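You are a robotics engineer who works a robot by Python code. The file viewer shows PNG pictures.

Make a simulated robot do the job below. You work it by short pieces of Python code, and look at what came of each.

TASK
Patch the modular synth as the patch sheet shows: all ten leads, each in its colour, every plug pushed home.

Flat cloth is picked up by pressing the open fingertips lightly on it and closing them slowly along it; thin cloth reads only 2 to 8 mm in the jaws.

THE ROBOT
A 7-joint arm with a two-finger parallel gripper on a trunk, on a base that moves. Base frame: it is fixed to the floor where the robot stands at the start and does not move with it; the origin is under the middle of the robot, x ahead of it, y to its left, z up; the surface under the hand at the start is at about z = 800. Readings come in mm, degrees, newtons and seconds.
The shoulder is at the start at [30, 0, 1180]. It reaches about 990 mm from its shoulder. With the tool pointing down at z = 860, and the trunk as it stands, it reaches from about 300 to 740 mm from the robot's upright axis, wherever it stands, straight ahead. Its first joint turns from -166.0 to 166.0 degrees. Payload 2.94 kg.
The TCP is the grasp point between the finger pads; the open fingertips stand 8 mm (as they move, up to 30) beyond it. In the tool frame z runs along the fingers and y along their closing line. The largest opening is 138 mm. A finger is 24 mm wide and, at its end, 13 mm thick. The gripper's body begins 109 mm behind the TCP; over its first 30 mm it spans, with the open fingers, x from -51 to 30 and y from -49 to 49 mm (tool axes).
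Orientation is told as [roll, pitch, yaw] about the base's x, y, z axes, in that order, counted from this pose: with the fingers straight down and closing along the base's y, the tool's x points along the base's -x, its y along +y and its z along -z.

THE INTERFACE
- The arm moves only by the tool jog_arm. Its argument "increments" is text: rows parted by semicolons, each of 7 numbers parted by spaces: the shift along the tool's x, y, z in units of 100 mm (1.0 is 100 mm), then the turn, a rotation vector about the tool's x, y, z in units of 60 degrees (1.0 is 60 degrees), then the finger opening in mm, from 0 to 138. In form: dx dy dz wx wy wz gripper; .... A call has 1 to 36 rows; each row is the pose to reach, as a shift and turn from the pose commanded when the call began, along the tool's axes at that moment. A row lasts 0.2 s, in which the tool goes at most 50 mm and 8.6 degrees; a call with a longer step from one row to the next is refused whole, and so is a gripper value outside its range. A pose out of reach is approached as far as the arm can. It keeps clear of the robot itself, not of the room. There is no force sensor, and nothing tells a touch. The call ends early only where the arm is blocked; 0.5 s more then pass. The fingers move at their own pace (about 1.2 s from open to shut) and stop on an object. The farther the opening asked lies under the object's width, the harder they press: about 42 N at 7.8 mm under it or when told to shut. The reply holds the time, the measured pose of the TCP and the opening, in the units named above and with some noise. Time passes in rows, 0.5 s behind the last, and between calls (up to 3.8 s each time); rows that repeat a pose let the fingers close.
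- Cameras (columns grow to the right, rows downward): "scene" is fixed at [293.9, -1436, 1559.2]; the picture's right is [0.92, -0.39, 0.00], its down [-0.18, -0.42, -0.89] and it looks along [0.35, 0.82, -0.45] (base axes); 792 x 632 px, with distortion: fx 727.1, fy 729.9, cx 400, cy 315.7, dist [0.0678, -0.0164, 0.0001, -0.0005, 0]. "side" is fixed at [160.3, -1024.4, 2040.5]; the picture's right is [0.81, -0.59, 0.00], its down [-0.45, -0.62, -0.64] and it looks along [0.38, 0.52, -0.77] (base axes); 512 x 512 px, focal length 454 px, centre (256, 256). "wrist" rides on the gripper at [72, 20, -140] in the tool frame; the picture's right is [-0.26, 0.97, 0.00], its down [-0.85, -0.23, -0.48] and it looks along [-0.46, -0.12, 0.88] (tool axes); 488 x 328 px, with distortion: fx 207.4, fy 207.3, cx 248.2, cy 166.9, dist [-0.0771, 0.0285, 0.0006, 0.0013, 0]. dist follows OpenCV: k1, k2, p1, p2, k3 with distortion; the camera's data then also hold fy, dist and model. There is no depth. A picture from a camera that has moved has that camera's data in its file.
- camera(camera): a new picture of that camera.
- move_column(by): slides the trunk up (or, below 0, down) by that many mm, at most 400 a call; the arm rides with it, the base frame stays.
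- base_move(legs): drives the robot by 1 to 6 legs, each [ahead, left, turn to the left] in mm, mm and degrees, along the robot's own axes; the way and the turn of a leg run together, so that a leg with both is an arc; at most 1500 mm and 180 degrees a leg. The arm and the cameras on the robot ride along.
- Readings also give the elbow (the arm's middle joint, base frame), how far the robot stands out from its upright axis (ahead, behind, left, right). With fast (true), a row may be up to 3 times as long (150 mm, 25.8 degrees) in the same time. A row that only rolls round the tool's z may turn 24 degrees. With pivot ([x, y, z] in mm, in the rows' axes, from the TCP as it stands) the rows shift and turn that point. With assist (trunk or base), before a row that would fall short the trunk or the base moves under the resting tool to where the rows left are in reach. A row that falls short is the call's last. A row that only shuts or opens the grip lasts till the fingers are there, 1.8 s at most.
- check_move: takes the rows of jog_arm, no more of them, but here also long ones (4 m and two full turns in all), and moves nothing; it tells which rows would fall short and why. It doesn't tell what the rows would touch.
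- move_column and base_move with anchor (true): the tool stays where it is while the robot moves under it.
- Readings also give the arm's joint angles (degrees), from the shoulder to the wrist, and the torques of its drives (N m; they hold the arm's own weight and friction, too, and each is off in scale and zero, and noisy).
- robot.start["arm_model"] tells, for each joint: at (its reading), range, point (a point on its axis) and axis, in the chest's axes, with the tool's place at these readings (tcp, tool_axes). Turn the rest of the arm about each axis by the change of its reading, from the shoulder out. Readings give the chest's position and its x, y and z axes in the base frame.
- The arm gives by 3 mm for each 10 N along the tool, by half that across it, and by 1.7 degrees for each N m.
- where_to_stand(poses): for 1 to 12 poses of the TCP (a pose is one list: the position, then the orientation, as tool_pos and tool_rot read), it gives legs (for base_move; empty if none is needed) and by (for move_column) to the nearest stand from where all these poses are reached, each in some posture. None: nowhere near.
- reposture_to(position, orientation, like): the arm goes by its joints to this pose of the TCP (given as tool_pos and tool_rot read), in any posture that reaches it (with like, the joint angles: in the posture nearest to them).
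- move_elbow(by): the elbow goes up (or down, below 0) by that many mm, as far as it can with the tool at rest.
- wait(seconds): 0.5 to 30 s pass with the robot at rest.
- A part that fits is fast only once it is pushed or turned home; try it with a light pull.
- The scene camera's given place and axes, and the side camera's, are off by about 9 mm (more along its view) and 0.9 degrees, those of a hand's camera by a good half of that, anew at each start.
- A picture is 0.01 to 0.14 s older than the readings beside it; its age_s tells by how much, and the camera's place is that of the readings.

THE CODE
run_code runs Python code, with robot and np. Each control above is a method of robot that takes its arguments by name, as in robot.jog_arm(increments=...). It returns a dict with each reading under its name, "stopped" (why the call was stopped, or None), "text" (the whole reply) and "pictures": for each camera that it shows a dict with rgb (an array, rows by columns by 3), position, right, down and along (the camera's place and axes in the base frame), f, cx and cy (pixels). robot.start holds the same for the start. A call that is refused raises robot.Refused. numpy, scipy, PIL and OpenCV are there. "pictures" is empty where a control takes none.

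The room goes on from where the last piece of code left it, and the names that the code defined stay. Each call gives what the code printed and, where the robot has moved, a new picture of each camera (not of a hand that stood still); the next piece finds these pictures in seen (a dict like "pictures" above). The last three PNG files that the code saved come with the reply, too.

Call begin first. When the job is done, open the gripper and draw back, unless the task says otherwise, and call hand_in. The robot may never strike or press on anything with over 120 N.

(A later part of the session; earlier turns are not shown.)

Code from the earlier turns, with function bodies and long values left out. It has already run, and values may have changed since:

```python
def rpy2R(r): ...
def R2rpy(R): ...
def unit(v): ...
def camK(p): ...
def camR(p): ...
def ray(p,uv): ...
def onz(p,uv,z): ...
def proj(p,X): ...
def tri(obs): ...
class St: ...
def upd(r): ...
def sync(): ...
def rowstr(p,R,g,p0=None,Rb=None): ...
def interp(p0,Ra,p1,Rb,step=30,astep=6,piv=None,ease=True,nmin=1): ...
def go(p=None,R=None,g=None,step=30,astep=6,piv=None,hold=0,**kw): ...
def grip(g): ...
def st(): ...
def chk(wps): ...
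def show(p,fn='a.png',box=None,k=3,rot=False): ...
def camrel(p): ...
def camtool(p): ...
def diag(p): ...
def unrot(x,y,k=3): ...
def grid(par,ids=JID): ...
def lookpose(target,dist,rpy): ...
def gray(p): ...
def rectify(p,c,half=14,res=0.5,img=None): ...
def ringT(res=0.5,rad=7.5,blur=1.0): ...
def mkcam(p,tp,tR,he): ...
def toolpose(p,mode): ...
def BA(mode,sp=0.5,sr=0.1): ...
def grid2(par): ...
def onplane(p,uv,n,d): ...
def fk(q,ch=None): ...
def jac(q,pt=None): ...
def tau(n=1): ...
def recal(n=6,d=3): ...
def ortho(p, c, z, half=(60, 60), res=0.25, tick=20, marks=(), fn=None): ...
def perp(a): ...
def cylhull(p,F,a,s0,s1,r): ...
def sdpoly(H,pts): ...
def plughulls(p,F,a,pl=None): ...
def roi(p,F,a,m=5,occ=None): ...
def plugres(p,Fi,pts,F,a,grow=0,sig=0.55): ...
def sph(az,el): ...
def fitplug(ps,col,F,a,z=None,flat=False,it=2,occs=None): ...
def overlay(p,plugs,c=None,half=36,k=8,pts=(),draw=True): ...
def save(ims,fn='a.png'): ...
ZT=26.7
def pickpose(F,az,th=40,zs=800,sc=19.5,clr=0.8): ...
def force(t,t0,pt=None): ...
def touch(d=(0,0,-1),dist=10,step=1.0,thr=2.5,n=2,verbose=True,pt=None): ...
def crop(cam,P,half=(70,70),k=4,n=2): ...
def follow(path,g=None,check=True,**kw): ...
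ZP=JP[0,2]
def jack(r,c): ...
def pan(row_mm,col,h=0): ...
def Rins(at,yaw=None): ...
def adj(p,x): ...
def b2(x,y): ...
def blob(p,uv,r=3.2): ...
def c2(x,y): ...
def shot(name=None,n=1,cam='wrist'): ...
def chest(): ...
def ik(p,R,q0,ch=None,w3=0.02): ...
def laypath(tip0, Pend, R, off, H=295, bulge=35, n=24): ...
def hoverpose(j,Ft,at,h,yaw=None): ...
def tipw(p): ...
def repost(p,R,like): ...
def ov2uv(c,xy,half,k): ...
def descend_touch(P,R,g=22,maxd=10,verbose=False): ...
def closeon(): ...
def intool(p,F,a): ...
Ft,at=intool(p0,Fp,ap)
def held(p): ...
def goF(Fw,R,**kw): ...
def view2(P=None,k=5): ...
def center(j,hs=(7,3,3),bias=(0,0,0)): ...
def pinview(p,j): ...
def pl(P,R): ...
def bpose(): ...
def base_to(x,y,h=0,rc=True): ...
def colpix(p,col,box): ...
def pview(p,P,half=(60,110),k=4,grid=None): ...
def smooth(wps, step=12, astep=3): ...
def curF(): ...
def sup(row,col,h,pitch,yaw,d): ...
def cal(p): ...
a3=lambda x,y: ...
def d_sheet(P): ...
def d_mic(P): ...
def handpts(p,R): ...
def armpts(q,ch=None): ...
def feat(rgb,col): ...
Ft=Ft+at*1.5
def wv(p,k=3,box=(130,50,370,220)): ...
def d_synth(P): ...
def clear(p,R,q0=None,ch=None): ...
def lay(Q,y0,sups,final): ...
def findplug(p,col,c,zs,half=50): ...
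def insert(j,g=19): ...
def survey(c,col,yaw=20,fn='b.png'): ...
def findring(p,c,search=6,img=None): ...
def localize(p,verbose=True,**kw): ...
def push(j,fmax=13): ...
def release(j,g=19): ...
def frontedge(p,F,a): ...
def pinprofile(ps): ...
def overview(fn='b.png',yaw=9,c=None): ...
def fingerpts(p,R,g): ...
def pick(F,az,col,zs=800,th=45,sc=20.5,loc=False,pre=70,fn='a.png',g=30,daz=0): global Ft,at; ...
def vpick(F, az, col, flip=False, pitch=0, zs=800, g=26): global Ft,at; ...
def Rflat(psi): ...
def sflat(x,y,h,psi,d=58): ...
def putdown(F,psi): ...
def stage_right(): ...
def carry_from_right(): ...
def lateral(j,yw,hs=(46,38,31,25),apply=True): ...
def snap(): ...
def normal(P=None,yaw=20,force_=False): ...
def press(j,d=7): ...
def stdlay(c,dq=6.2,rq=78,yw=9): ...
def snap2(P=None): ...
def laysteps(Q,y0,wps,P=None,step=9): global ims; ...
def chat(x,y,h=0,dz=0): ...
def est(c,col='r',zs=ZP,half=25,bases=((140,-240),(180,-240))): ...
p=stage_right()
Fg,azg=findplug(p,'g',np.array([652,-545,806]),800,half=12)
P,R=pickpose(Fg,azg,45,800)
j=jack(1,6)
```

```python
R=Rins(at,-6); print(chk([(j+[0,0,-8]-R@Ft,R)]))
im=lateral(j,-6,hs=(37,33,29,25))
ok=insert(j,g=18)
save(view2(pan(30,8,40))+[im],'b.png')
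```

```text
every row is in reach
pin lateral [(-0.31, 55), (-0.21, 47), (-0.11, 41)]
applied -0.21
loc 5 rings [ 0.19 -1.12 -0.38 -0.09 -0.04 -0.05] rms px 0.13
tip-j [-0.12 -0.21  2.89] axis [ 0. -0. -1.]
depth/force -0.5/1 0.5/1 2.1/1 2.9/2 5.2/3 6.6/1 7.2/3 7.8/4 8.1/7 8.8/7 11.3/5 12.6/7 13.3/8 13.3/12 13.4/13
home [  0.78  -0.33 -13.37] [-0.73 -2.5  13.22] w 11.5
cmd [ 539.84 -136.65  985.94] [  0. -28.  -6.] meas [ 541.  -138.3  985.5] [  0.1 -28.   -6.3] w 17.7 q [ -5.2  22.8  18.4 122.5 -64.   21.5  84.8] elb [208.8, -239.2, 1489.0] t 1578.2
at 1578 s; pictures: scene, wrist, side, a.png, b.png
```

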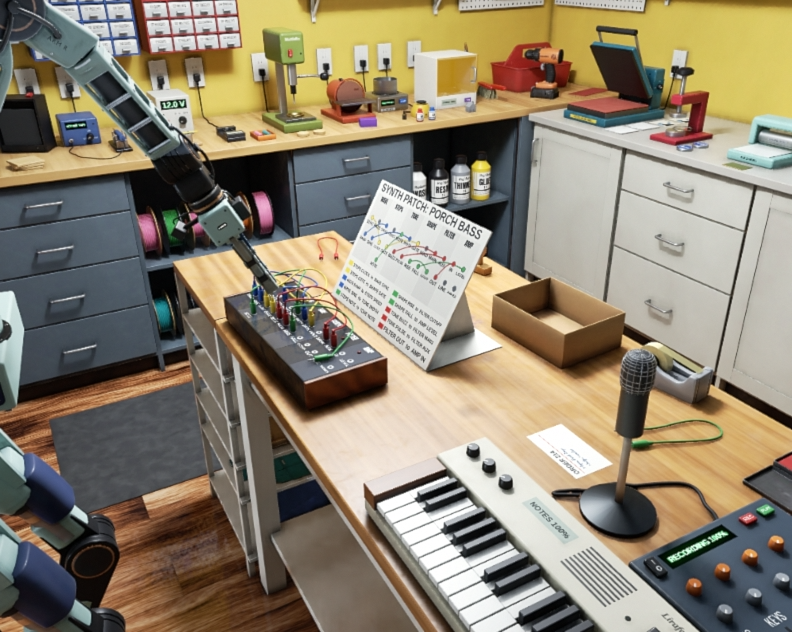

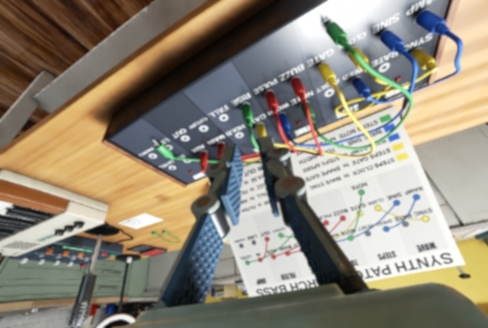

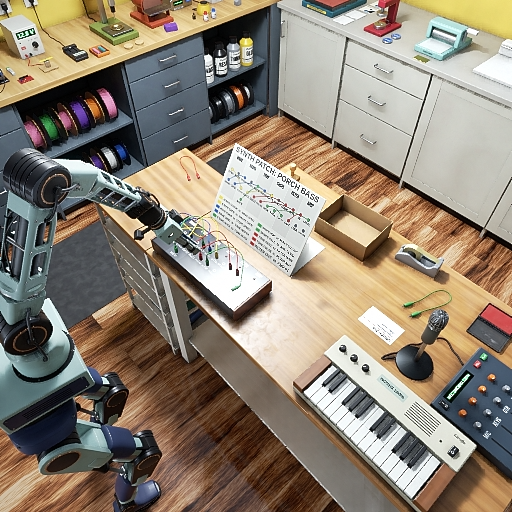

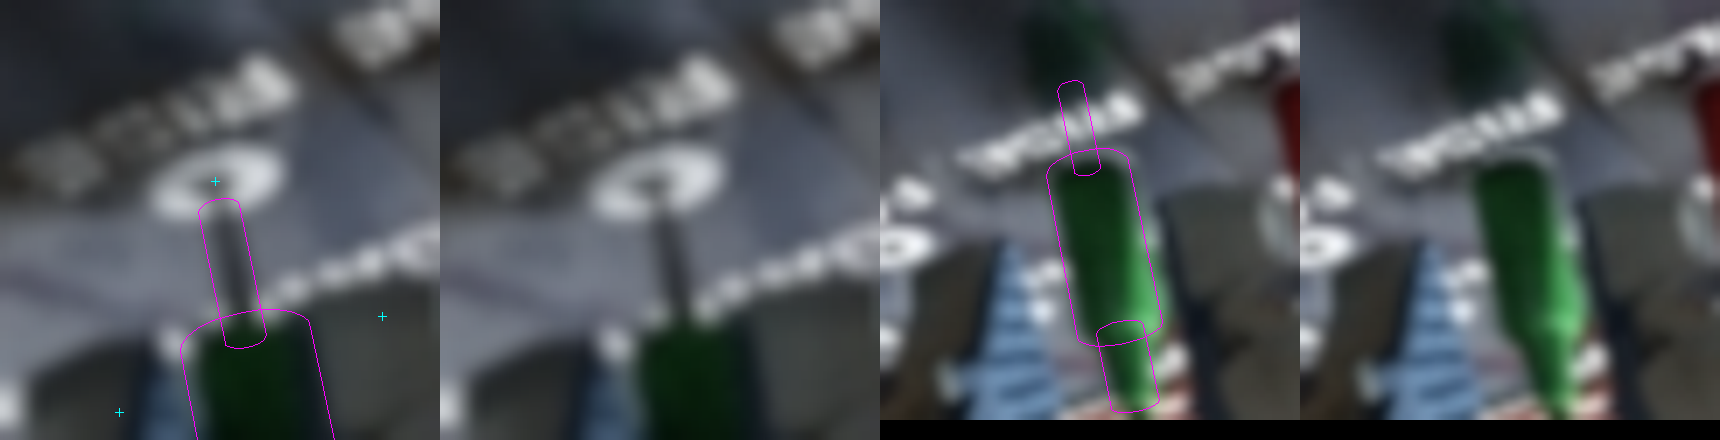

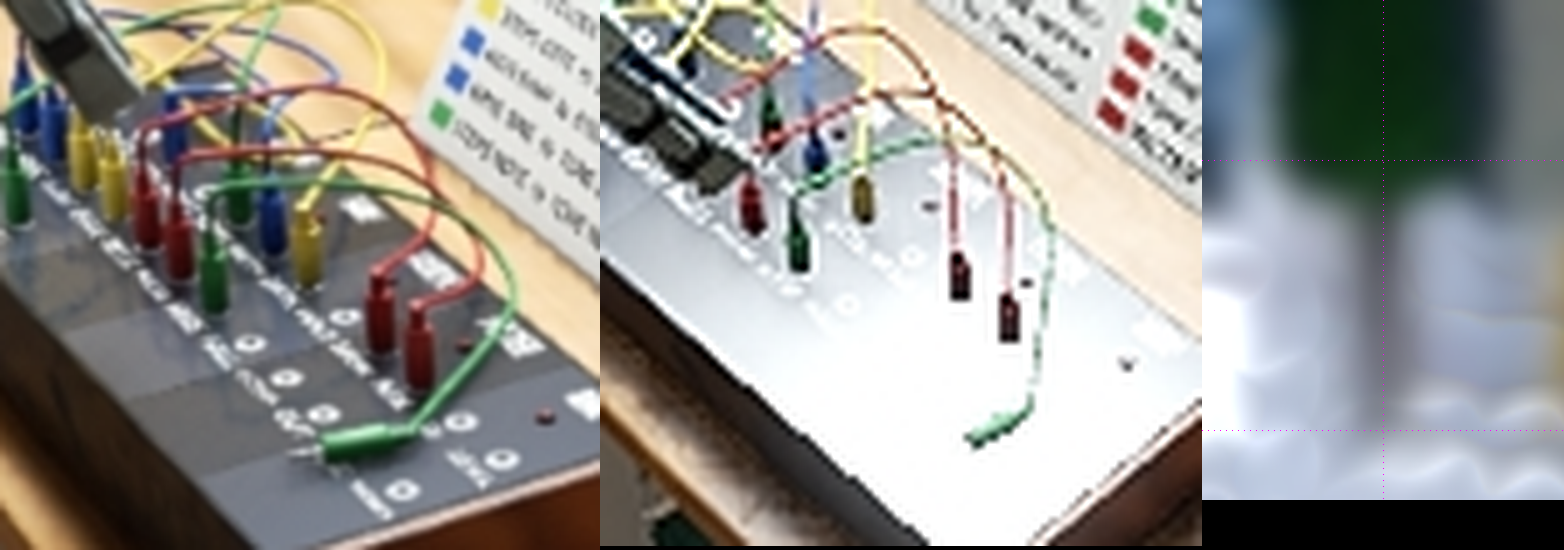

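```python
normal([520,-260,1130],yaw=0); base_to(140,-200)
Ff,azf=survey(pan(55,10),'g',yaw=0); st()
P,R=pickpose(Ff,azf,45,ZP); d=jack(0,9)-Ff; print('plug (0,9): along',-d@sph(azf,0),'lateral',d@sph(azf-90,0))
for yw in (25,35,45):
    jj=jack(1,8); R=rpy2R([0,-45,yw]); print(yw,clear(jj-R@Ft,R,[60,50,50,130,-40,5,-40]))
```

```text
base [ 136.3 -196.1    0.4] None out [558.0, 283.0, 283.0, 283.0]
recal [ 0.11 -0.22  0.  ] [-0.01 -0.07  0.08]
loc 5 rings [ 0.04 -0.88 -0.48 -0.06 -0.03  0.07] rms px 0.10
found 193 [ 592.05 -281.96  863.31] {'rms': 0.16, 'grow': 0.39, 'az': -178.6, 'el': 0.0}
{'q': [7.0, 70.0, -0.0, 57.0, -6.0, 98.0, -7.0], 'e': 0.0, 'sheet': 64, 'synth': 41, 'mic': 418, 'zmin': 898}
cmd [ 629.69 -284.26  975.  ] [0. 0. 0.] meas [ 629.2 -282.8  977.4] [-0.1  0.   0. ] w 100.0 q [ 31.8  29.9  26.5 107.6 -18.   46.7   4.2] elb [352.9, -295.6, 1462.8] t 1590.3
plug (0,9): along 52.693967679695334 lateral 43.643768119587826
25 {'q': [86.0, 71.0, 62.0, 145.0, 26.0, -27.0, -107.0], 'e': 6.4, 'sheet': 251, 'synth': 42, 'mic': 569, 'zmin': 899}
35 {'q': [48.0, 40.0, 20.0, 142.0, -60.0, -33.0, -9.0], 'e': 0.0, 'sheet': 251, 'synth': 43, 'mic': 563, 'zmin': 900}
45 {'q': [72.0, 52.0, 44.0, 136.0, -87.0, -12.0, 1.0], 'e': 0.0, 'sheet': 246, 'synth': 43, 'mic': 531, 'zmin': 900}
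at 1590 s; pictures: scene, wrist, side, b.png
```

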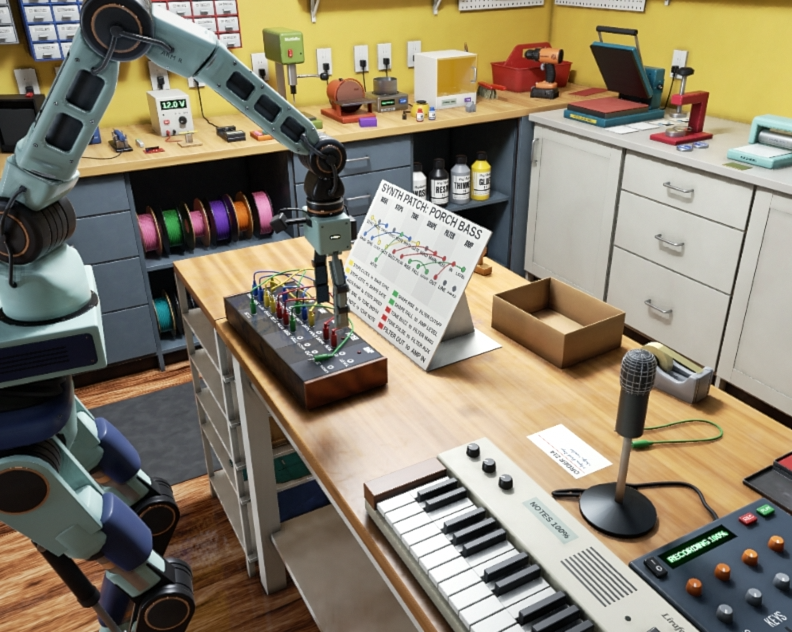

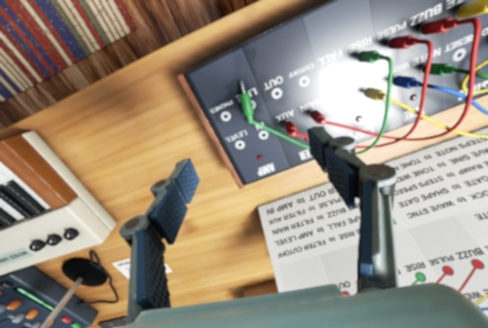

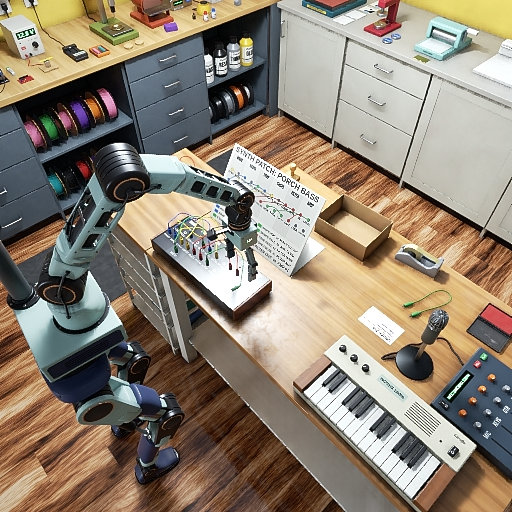

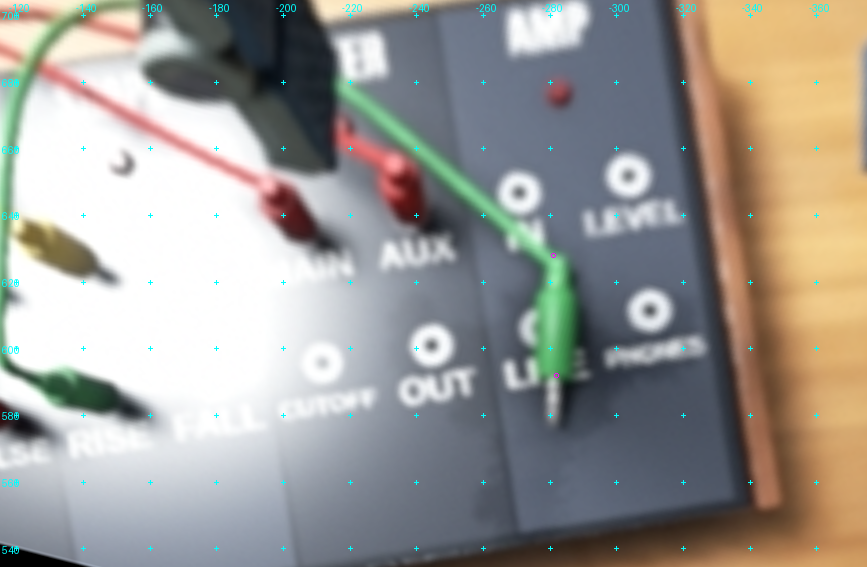

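```python
go([Ff[0]+20,Ff[1],1000],[0,15,1],g=24)
P,R=pickpose(Ff,azf,47,ZP); t=chk([(P+[0,0,55],R),(P,R)]); print(t)
pick(Ff,azf,'g',zs=ZP,loc=True,pre=55,g=24,th=47,sc=20.8); st()
j=jack(1,8); yw=45
follow(smooth([(pan(55,9.9,70),[0,20,10]),(pan(50,9,80),[0,-15,35]),(j+[0,0,70],Rins(at,yw))],step=9))
im=lateral(j,yw); st()
save(view2(pan(10,8,40))+[im],'b.png')
```

```text
every row is in reach
hover fit [ 591.82 -281.85  863.31] {'rms': 0.2, 'grow': 0.44, 'az': -179.3, 'el': 0.0}
touch True 2.8 z-P 0.9
pre fit [ 590.41 -281.32  863.31] {'rms': 0.153, 'grow': 1.08, 'az': -179.1, 'el': 0.0} edge [1.  1.4]
in tool [ 5.99  0.25 38.43] [0.73 0.   0.68] theta 46.9 raw [ 5.99  0.59 38.43] [0.73 0.   0.68]
offset from corner 3.74
width 11.7
Ft [ 6.13  0.4  38.09] w 11.7
cmd [ 621.01 -281.01  917.18] [ 0.  43.   0.7] meas [ 620.8 -281.1  918.1] [-0.1 43.3  0.6] w 11.7 q [ 18.2  66.   21.7  61.9 -21.1  99.2   3.7] elb [499.9, -290.5, 1283.2] t 1604.7
pin lateral [(0.44, 82), (0.3, 89), (0.64, 84)]
applied 0.46
cmd [ 580.43 -227.04  912.82] [  0.   -46.87  45.  ] meas [ 579.4 -227.9  913.4] [  0.1 -46.7  45.2] w 11.7 q [ 85.9  59.9  58.9 136.4 -21.4   3.  -69.3] elb [223.2, -515.2, 1334.1] t 1615.4
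at 1615 s; pictures: scene, wrist, side, a.png, b.png
```

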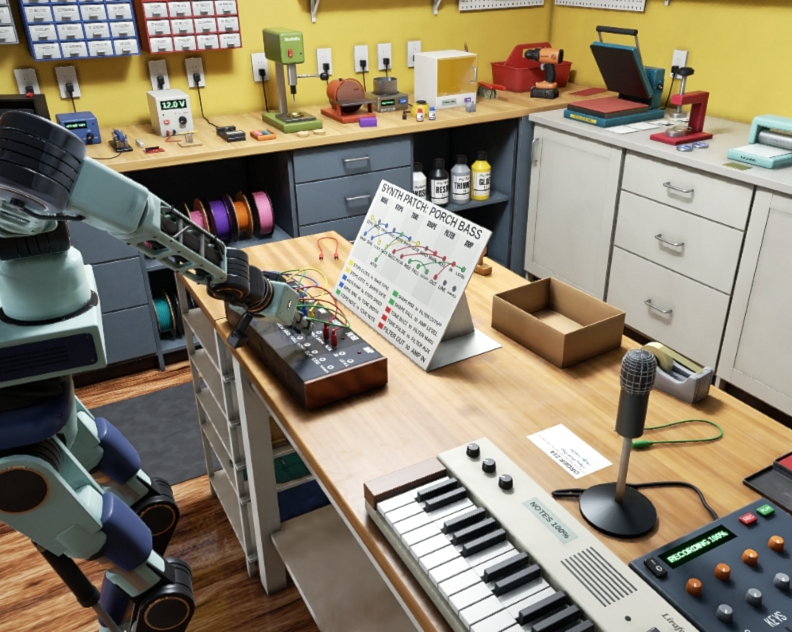

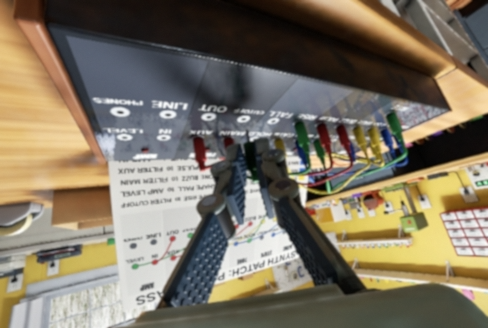

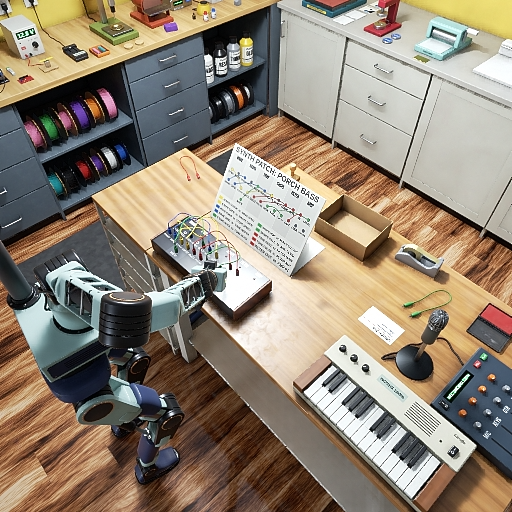

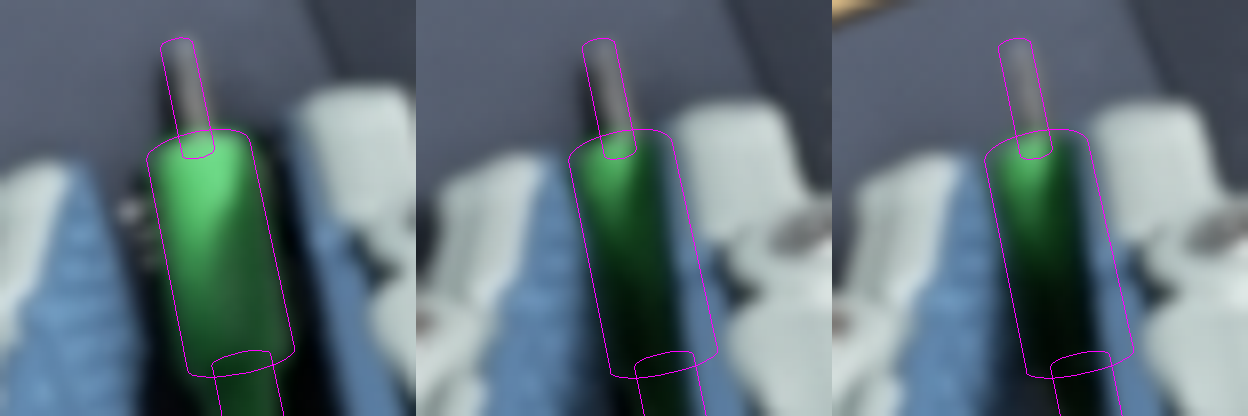

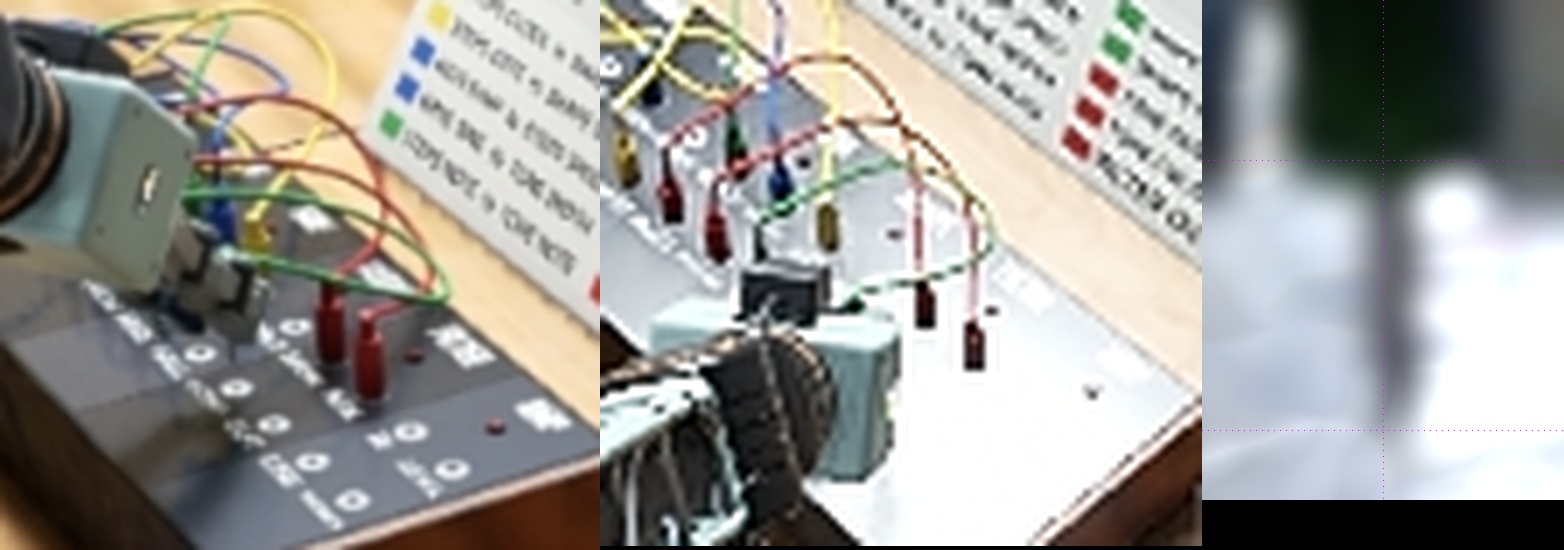

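```python
ok=insert(j,g=19)
if ok:
    normal([560,-260,1130],yaw=0); p=overview(c=pan(20,7))
save(view2(pan(10,8,40)),'c.png')
```

```text
loc 6 rings [-0.95 -0.17  0.36 -0.03 -0.02  0.06] rms px 0.06
tip-j [-0.11  0.32  3.07] axis [-0. -0. -1.]
depth/force -0.3/-0 0.5/0 2.3/0 3.5/2 5.0/2 6.3/0 7.1/2 7.7/4 8.7/5 9.5/8 11.7/6 13.2/6 13.2/9 13.3/13
home [ -0.69  -0.11 -13.28] [-1.35 -0.37 13.26] w 11.7
cmd [ 565.2  -243.44  986.01] [ -0. -28.  45.] meas [ 564.6 -245.2  986.9] [  0.2 -27.8  44.9] w 19.5 q [ 83.6  32.1  68.5 134.2 -11.9  21.2 -55.7] elb [225.0, -397.4, 1467.1] t 1636.4
cmd [ 560. -260. 1130.] [ 0.  0. 20.] meas [ 559.9 -260.9 1129.4] [-0.1  0.2 20.1] w 19.6 q [ 10.4   5.    1.4 110.8  -0.4  64.4 -28.7] elb [233.6, -209.6, 1521.9] t 1642.0
at 1645 s; pictures: scene, wrist, side, a.png, b.png, c.png
```

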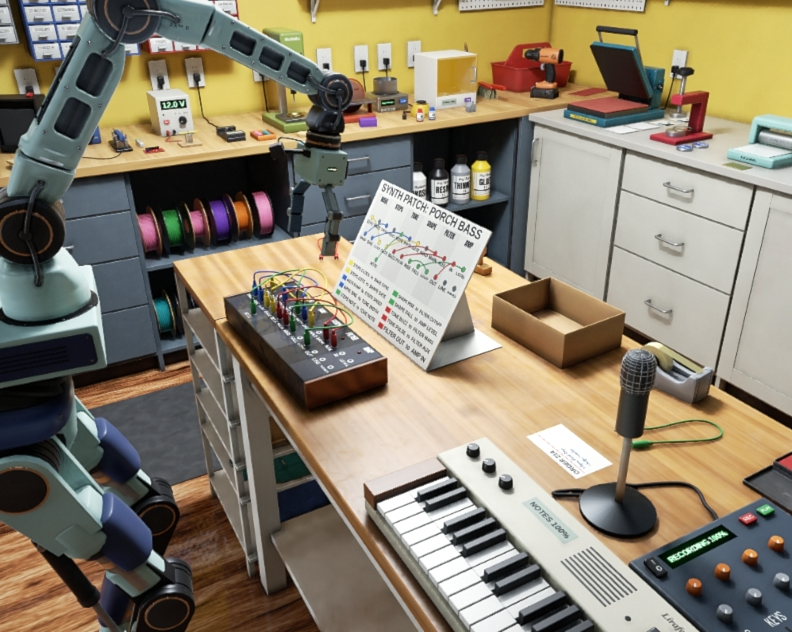

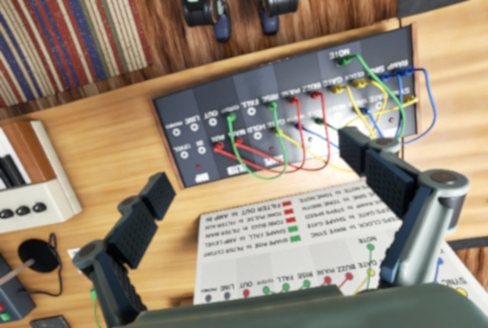

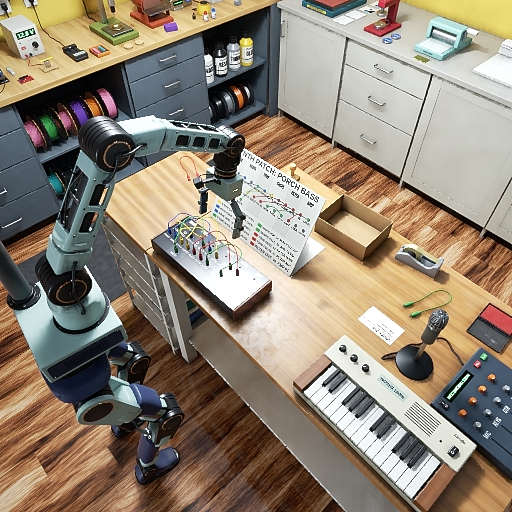

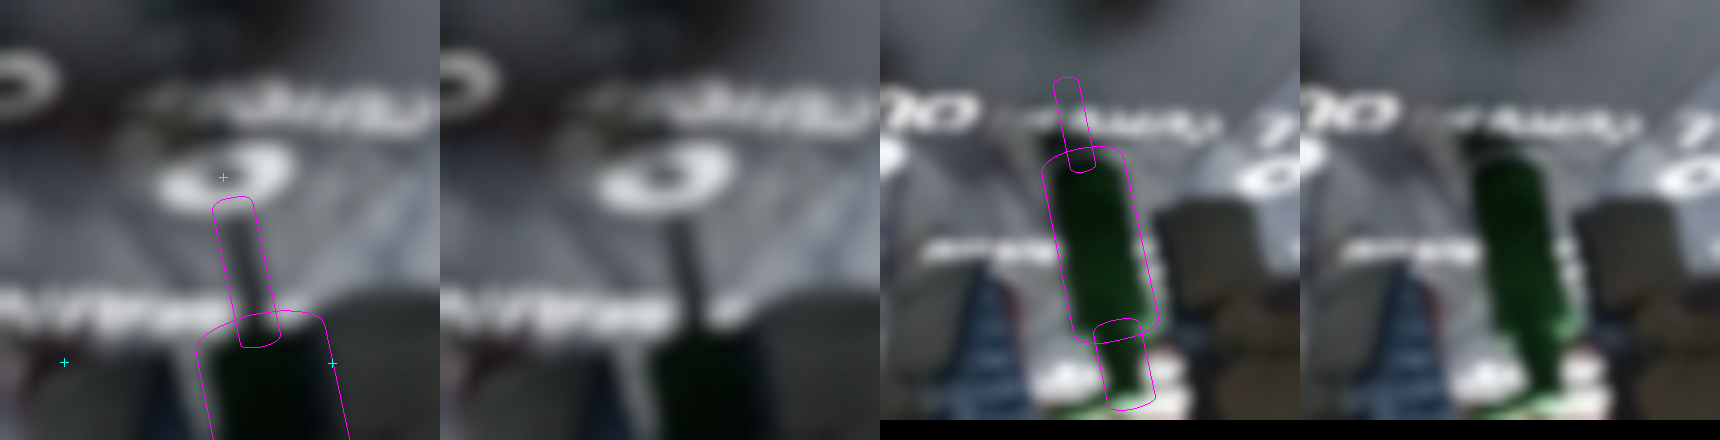

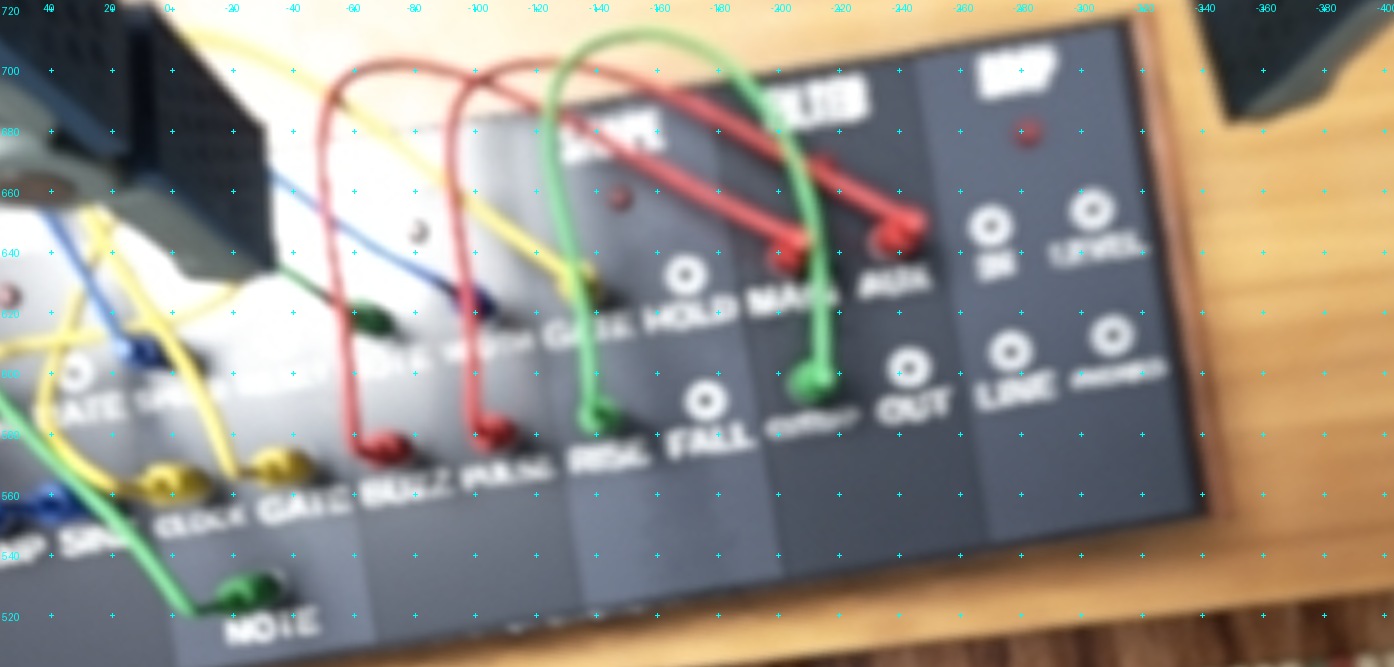

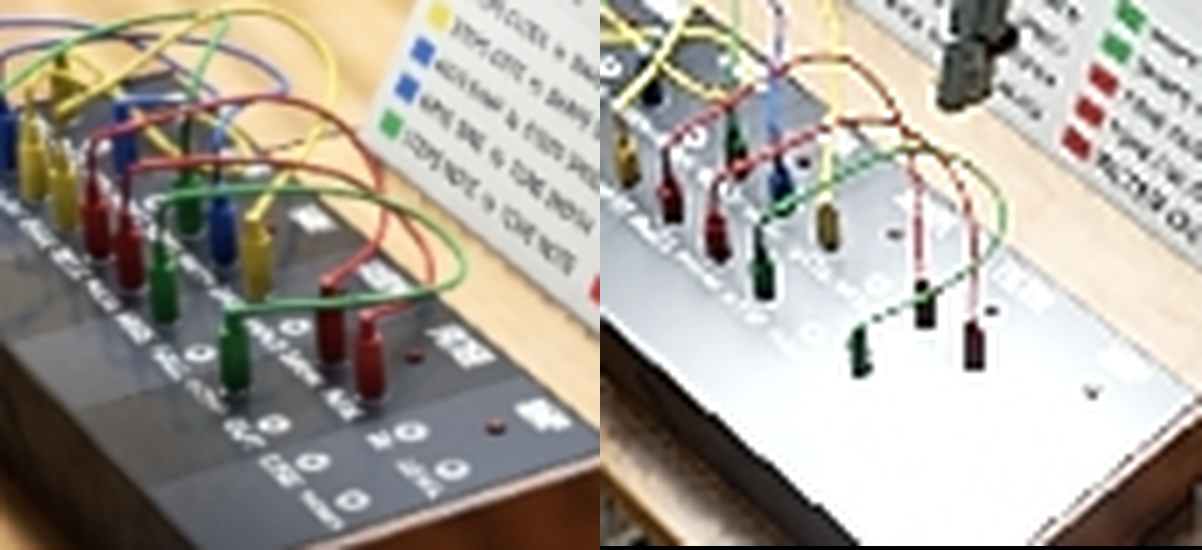

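```python
go([600,-240,1130],[0,0,0],g=100)
base_to(150,-540,rc=False); base_to(208,-540)
go([900,-580,1030],[0,-25,-8],g=100); p=shot('gr',3)
Fg,azg=findplug(p,'g',np.array([1032,-630,806]),800,half=12); st()
ortho(p,[1060,-640],806,(150,150),0.4,20,fn='a.png',marks=[Fg,Fg-sph(azg,0)*36])
for pt in (-15,-20,-25,-30):
    R=rpy2R([0,pt,azg+180]); P=np.array([Fg[0]+12,Fg[1],801])-R@np.array([0,0,ZT+5]); print(pt,clear(P,R),chk([(P+[0,0,80],R),(P,R)]))
```

```text
base [ 150.  -544.4   -0.3] None out [511.0, 283.0, 283.0, 283.0]
base [ 208.5 -540.1    0. ] None out [512.0, 283.0, 283.0, 283.0]
recal [ 0.31  0.54 -0.08] [ 0.06 -0.02 -0.01]
found 228 [1035.86 -630.45  806.  ] {'rms': 0.102, 'grow': -0.57, 'az': 165.7, 'el': 0.0}
cmd [ 900. -580. 1030.] [  0. -25.  -8.] meas [ 899.1 -580.4 1029.4] [  0.1 -24.7  -8.2] w 99.7 q [ 1.8 35.9 -1.3 87.3 -2.9 32.2  7.6] elb [477.2, -546.8, 1437.7] t 1656.3
-15 {'q': [6.0, 91.0, 1.0, 11.0, -4.0, 59.0, 10.0], 'e': 16.2, 'sheet': 256, 'synth': 289, 'mic': 81, 'zmin': 859} would fall short: row 1, 2 (row 1: the arm is stretched; short by 24.0 mm and 1.0 degrees; no clear posture reaches the last pose from here; it does with the base 100.0 mm ahead and 0.0 to the left; it does with the tool turned by [15.0, -26.0, 5.0] degrees about the base axes; with assist the robot looks for a place from which the rows are in reach)
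-20 {'q': [5.0, 91.0, 0.0, 11.0, -4.0, 57.0, 10.0], 'e': 2.7, 'sheet': 251, 'synth': 287, 'mic': 85, 'zmin': 857} would fall short: row 2 (row 2: the arm is stretched; short by 20.0 mm and 0.0 degrees; the last pose is in reach with the trunk moved by -50.0 mm; with assist the robot looks for a place from which the rows are in reach)
-25 {'q': [5.0, 79.0, -0.0, 37.0, -6.0, 39.0, 13.0], 'e': 0.0, 'sheet': 245, 'synth': 304, 'mic': 87, 'zmin': 854} every row is in reach
-30 {'q': [5.0, 75.0, -0.0, 49.0, -11.0, 27.0, 18.0], 'e': 0.0, 'sheet': 240, 'synth': 293, 'mic': 92, 'zmin': 850} every row is in reach
at 1656 s; pictures: scene, wrist, side, a.png
```

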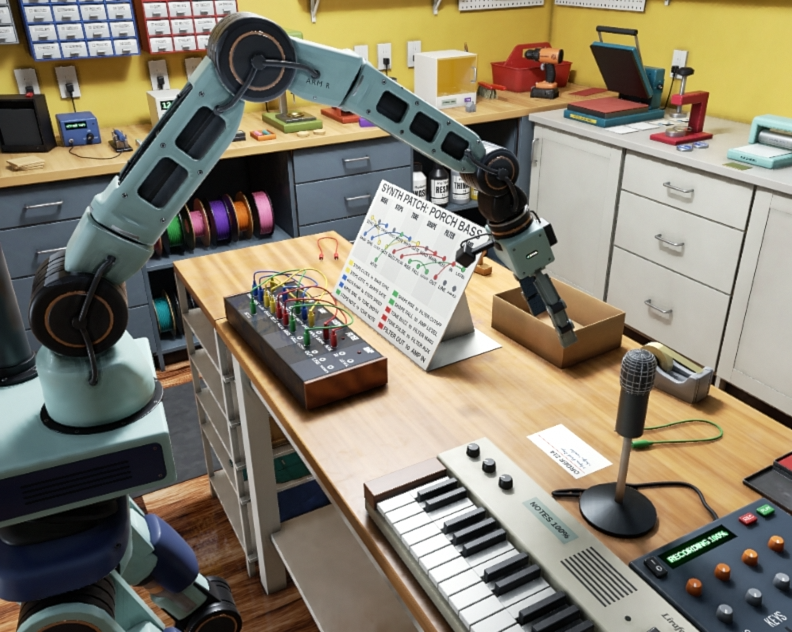

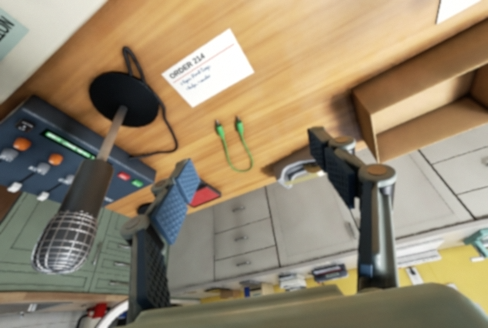

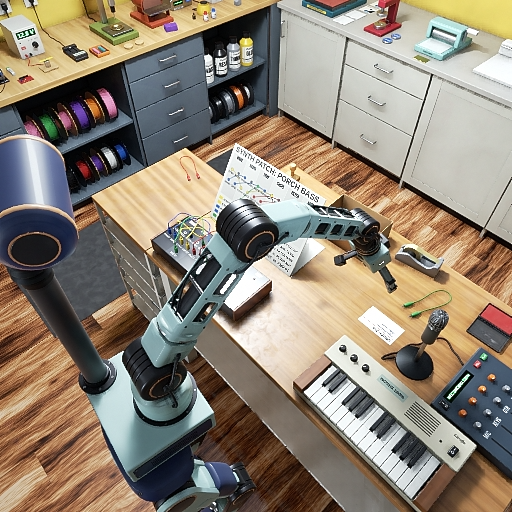

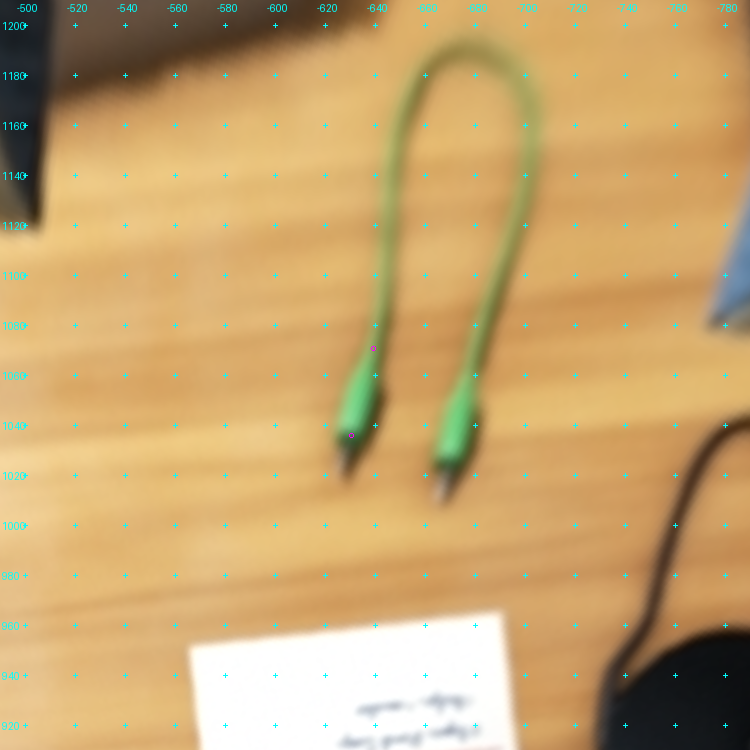

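```python
go([980,-615,950],[0,-28,-14],g=26)
vpick(Fg,azg,'g',pitch=-28)
follow(smooth([([1020,-600,900],Rflat(-14)),([990,-540,1050],Rflat(-10)),([945,-510,1145],Rflat(-10))],step=10)); upd(robot.wait(seconds=1)); st()
save([crop('scene',curF()+[40,0,-160],(90,130),3,1),crop('side',curF()+[40,0,-160],(60,78),5,1)],'a.png')
```

```text
hover fit [1033.77 -630.04  806.  ] {'rms': 0.185, 'grow': -0.91, 'az': 165.4, 'el': 0.0}
touch True 3.5 z-P 0.0
width 11.6
[18.67  0.   18.44] [ 0.88  0.   -0.47] 11.6
cmd [ 952.71 -511.36 1170.04] [  0. -28. -10.] meas [ 952.2 -511.1 1169.3] [  0.1 -28.1  -9.8] w 11.6 q [-7.8 36.3 -5.4 64.1 -4.2 52.5 15.9] elb [477.8, -508.9, 1440.0] t 1679.5
at 1680 s; pictures: scene, wrist, side, a.png
```

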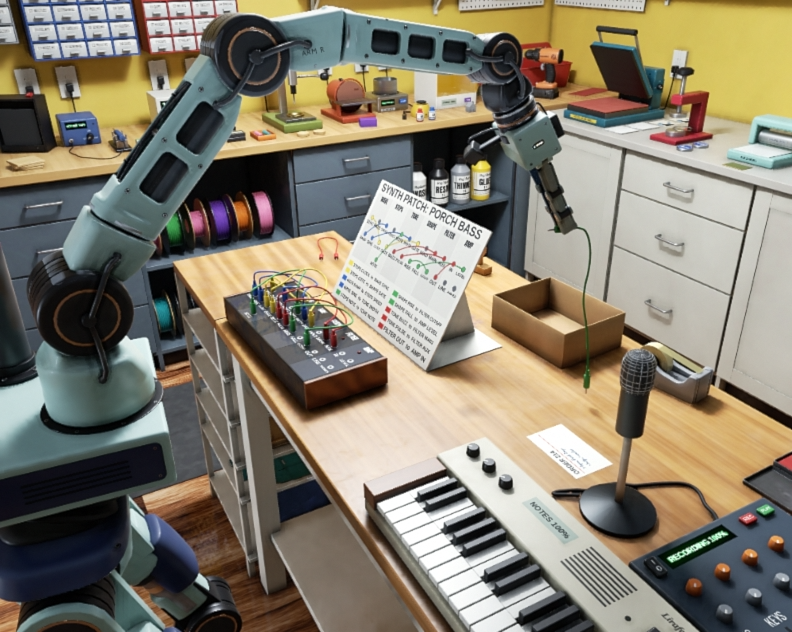

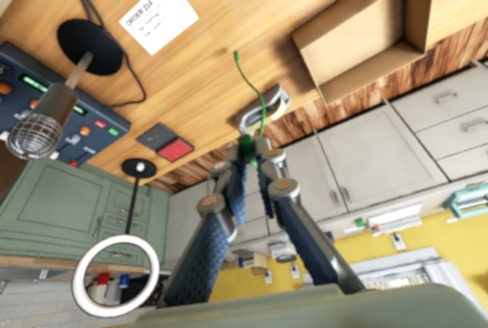

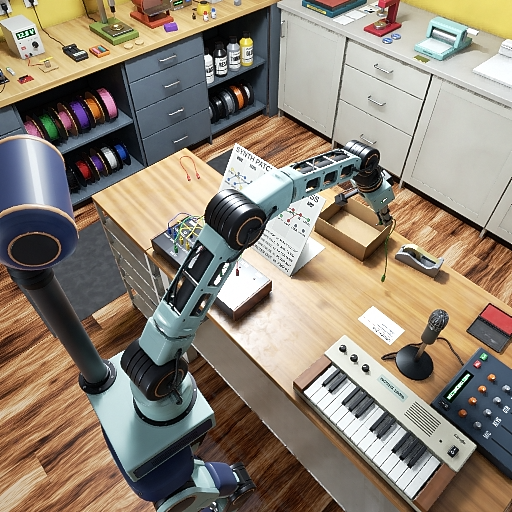

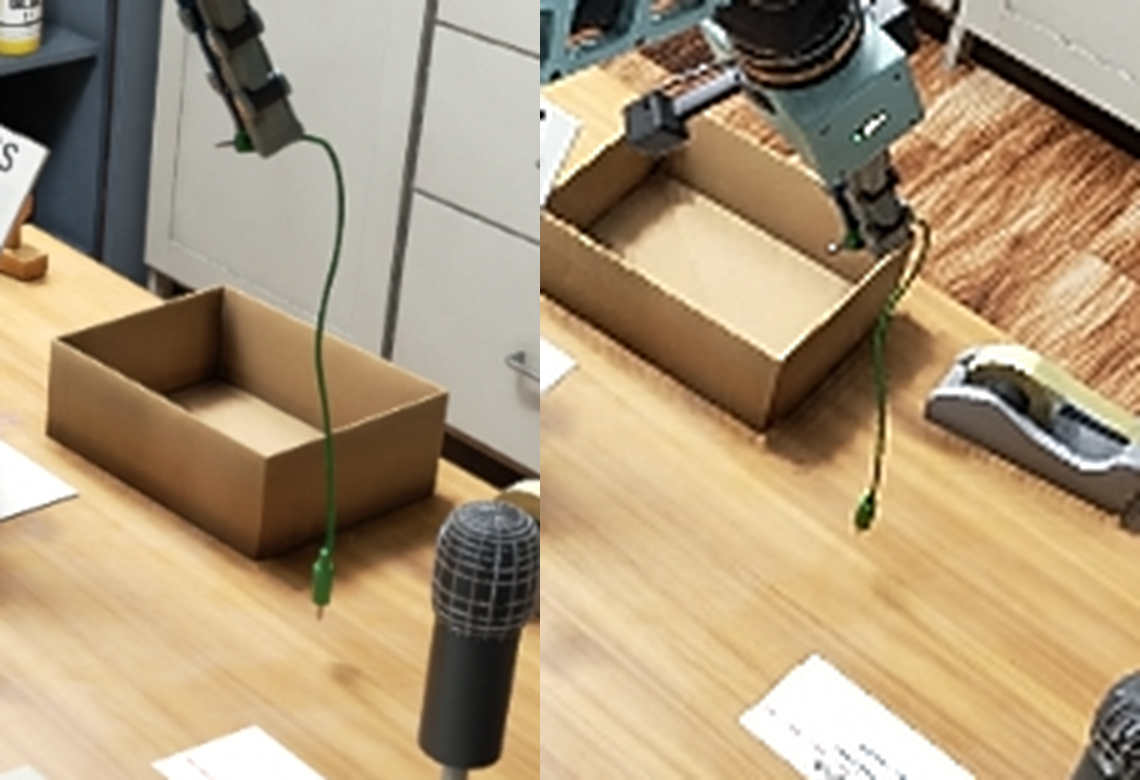

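```python
follow(smooth([([800,-510,1150],Rflat(-10))],step=10))
base_to(150,-470)
follow(smooth([sflat(720,-555,335,-20)],step=8)); upd(robot.wait(seconds=3)); st()
p=stage_right()
Fg,azg=findplug(p,'g',np.array([652,-545,806]),800,half=12)
ortho(p,[670,-480],806,(110,130),0.3,20,marks=[Fg,Fg-sph(azg,0)*36],fn='b.png')
P,R=pickpose(Fg,azg,45,800); print(clear(P,R)); print(chk([(P+[0,0,70],R),(P,R)])); st()
```

```text
base [ 151.5 -467.9   -0.1] None out [625.0, 283.0, 283.0, 283.0]
recal [ 1.93 -0.75 -0.19] [-0.04  0.04 -0.07]
cmd [ 672.85 -537.84 1160.04] [  0. -28. -20.] meas [ 673.9 -538.2 1159.3] [  0.1 -28.2 -20.1] w 11.6 q [ -7.9   2.1 -12.1 114.6 -11.7  36.8  23.7] elb [225.7, -470.8, 1527.5] t 1698.7
set down True 4.614133839912049 [ 652.  -545.   803.5]
found 250 [ 651.77 -546.11  806.  ] {'rms': 0.108, 'grow': -0.41, 'az': -95.0, 'el': 0.0}
{'q': [-19.0, 60.0, -3.0, 94.0, -48.0, 57.0, -30.0], 'e': 0.0, 'sheet': 140, 'synth': 45, 'mic': 339, 'zmin': 841}
every row is in reach
cmd [ 670. -500.  920.] [ 0.  5. 85.] meas [ 670.5 -500.9  920.6] [ 0.1  5.1 84.7] w 69.5 q [ -0.6  36.7  -1.9 103.1  -6.1  40.9 -80.9] elb [419.4, -469.7, 1438.9] t 1721.8
at 1722 s; pictures: scene, wrist, side, b.png
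```

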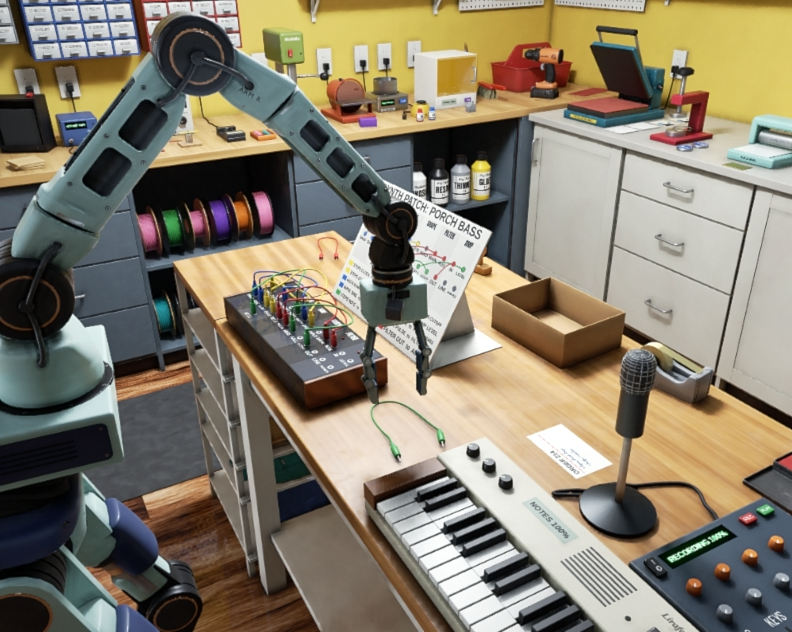

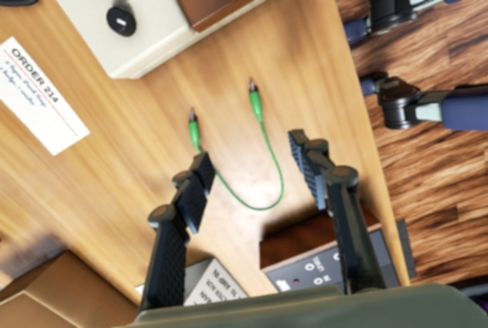

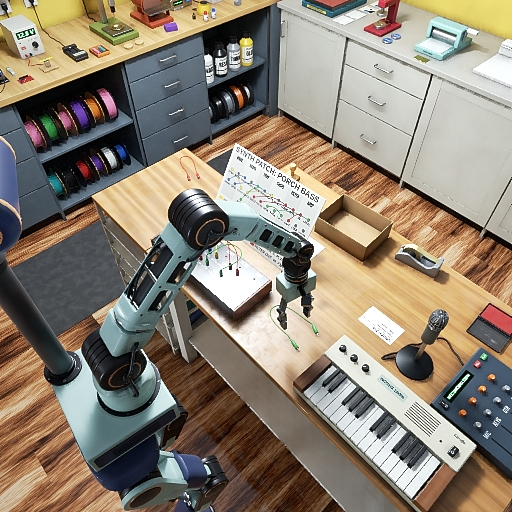

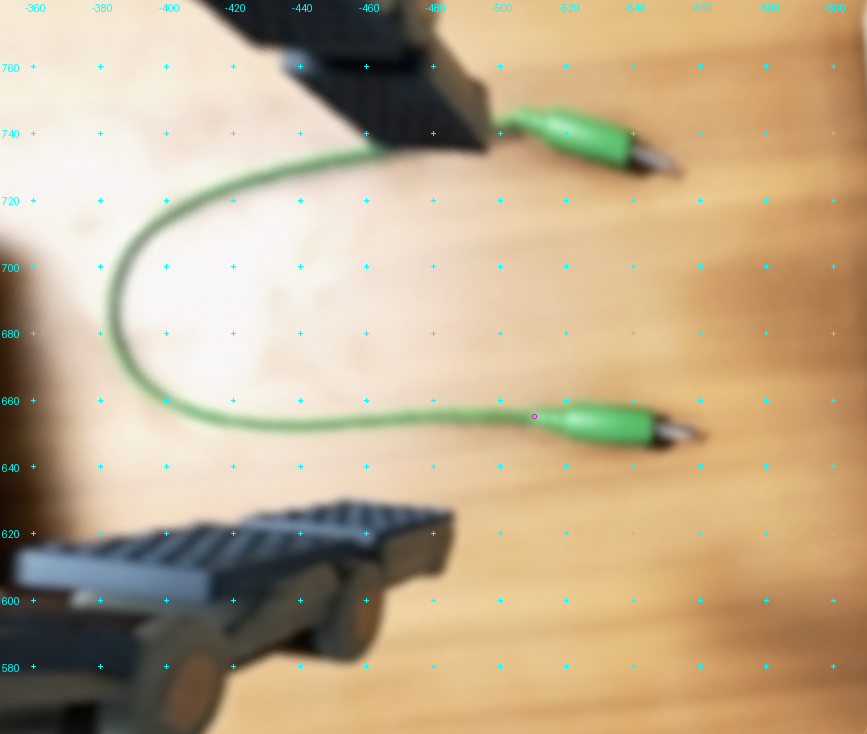

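```python
pick(Fg,azg,'g'); st(); print(at)
carry_from_right(); go([620,-440,1250],[0,-10,-55],step=12)
base_to(10,-290); st()
```

```text
hover fit [ 652.32 -544.37  806.  ] {'rms': 0.103, 'grow': -0.12, 'az': -94.3, 'el': 0.0}
touch True 2.2 z-P -0.3
pre fit [ 651.71 -545.05  806.  ] {'rms': 0.102, 'grow': -0.19, 'az': -95.4, 'el': 0.0} edge [0.3 0.7]
in tool [ 5.85  0.25 38.61] [0.71 0.   0.71] theta 45.0 raw [ 5.84  1.05 38.6 ] [0.71 0.02 0.71]
offset from corner 4.22
width 11.5
Ft [ 5.87  0.4  38.56] w 11.5
cmd [ 655.   -513.87  858.33] [-0.  45.  85.7] meas [ 655.3 -514.6  859.4] [-0.1 45.1 85.7] w 11.5 q [-33.4  58.5 -22.4  96.  -28.9  50.7 -44.5] elb [457.5, -304.4, 1328.2] t 1736.4
[0.71 0.   0.71]
base [   5.7 -294.6   -0.4] None out [517.0, 283.0, 283.0, 283.0]
recal [-1.14  0.08 -0.05] [ 0.04 -0.02  0.04]
cmd [ 479.66 -264.12 1249.65] [  0.04  -9.98 -55.27] meas [ 478.9 -264.6 1249.7] [  0.  -10.  -55.3] w 11.5 q [-25.9   5.8 -18.3  90.9  -7.1  79.1  64. ] elb [106.6, -274.0, 1519.6] t 1753.0
at 1753 s; pictures: scene, wrist, side, a.png
```

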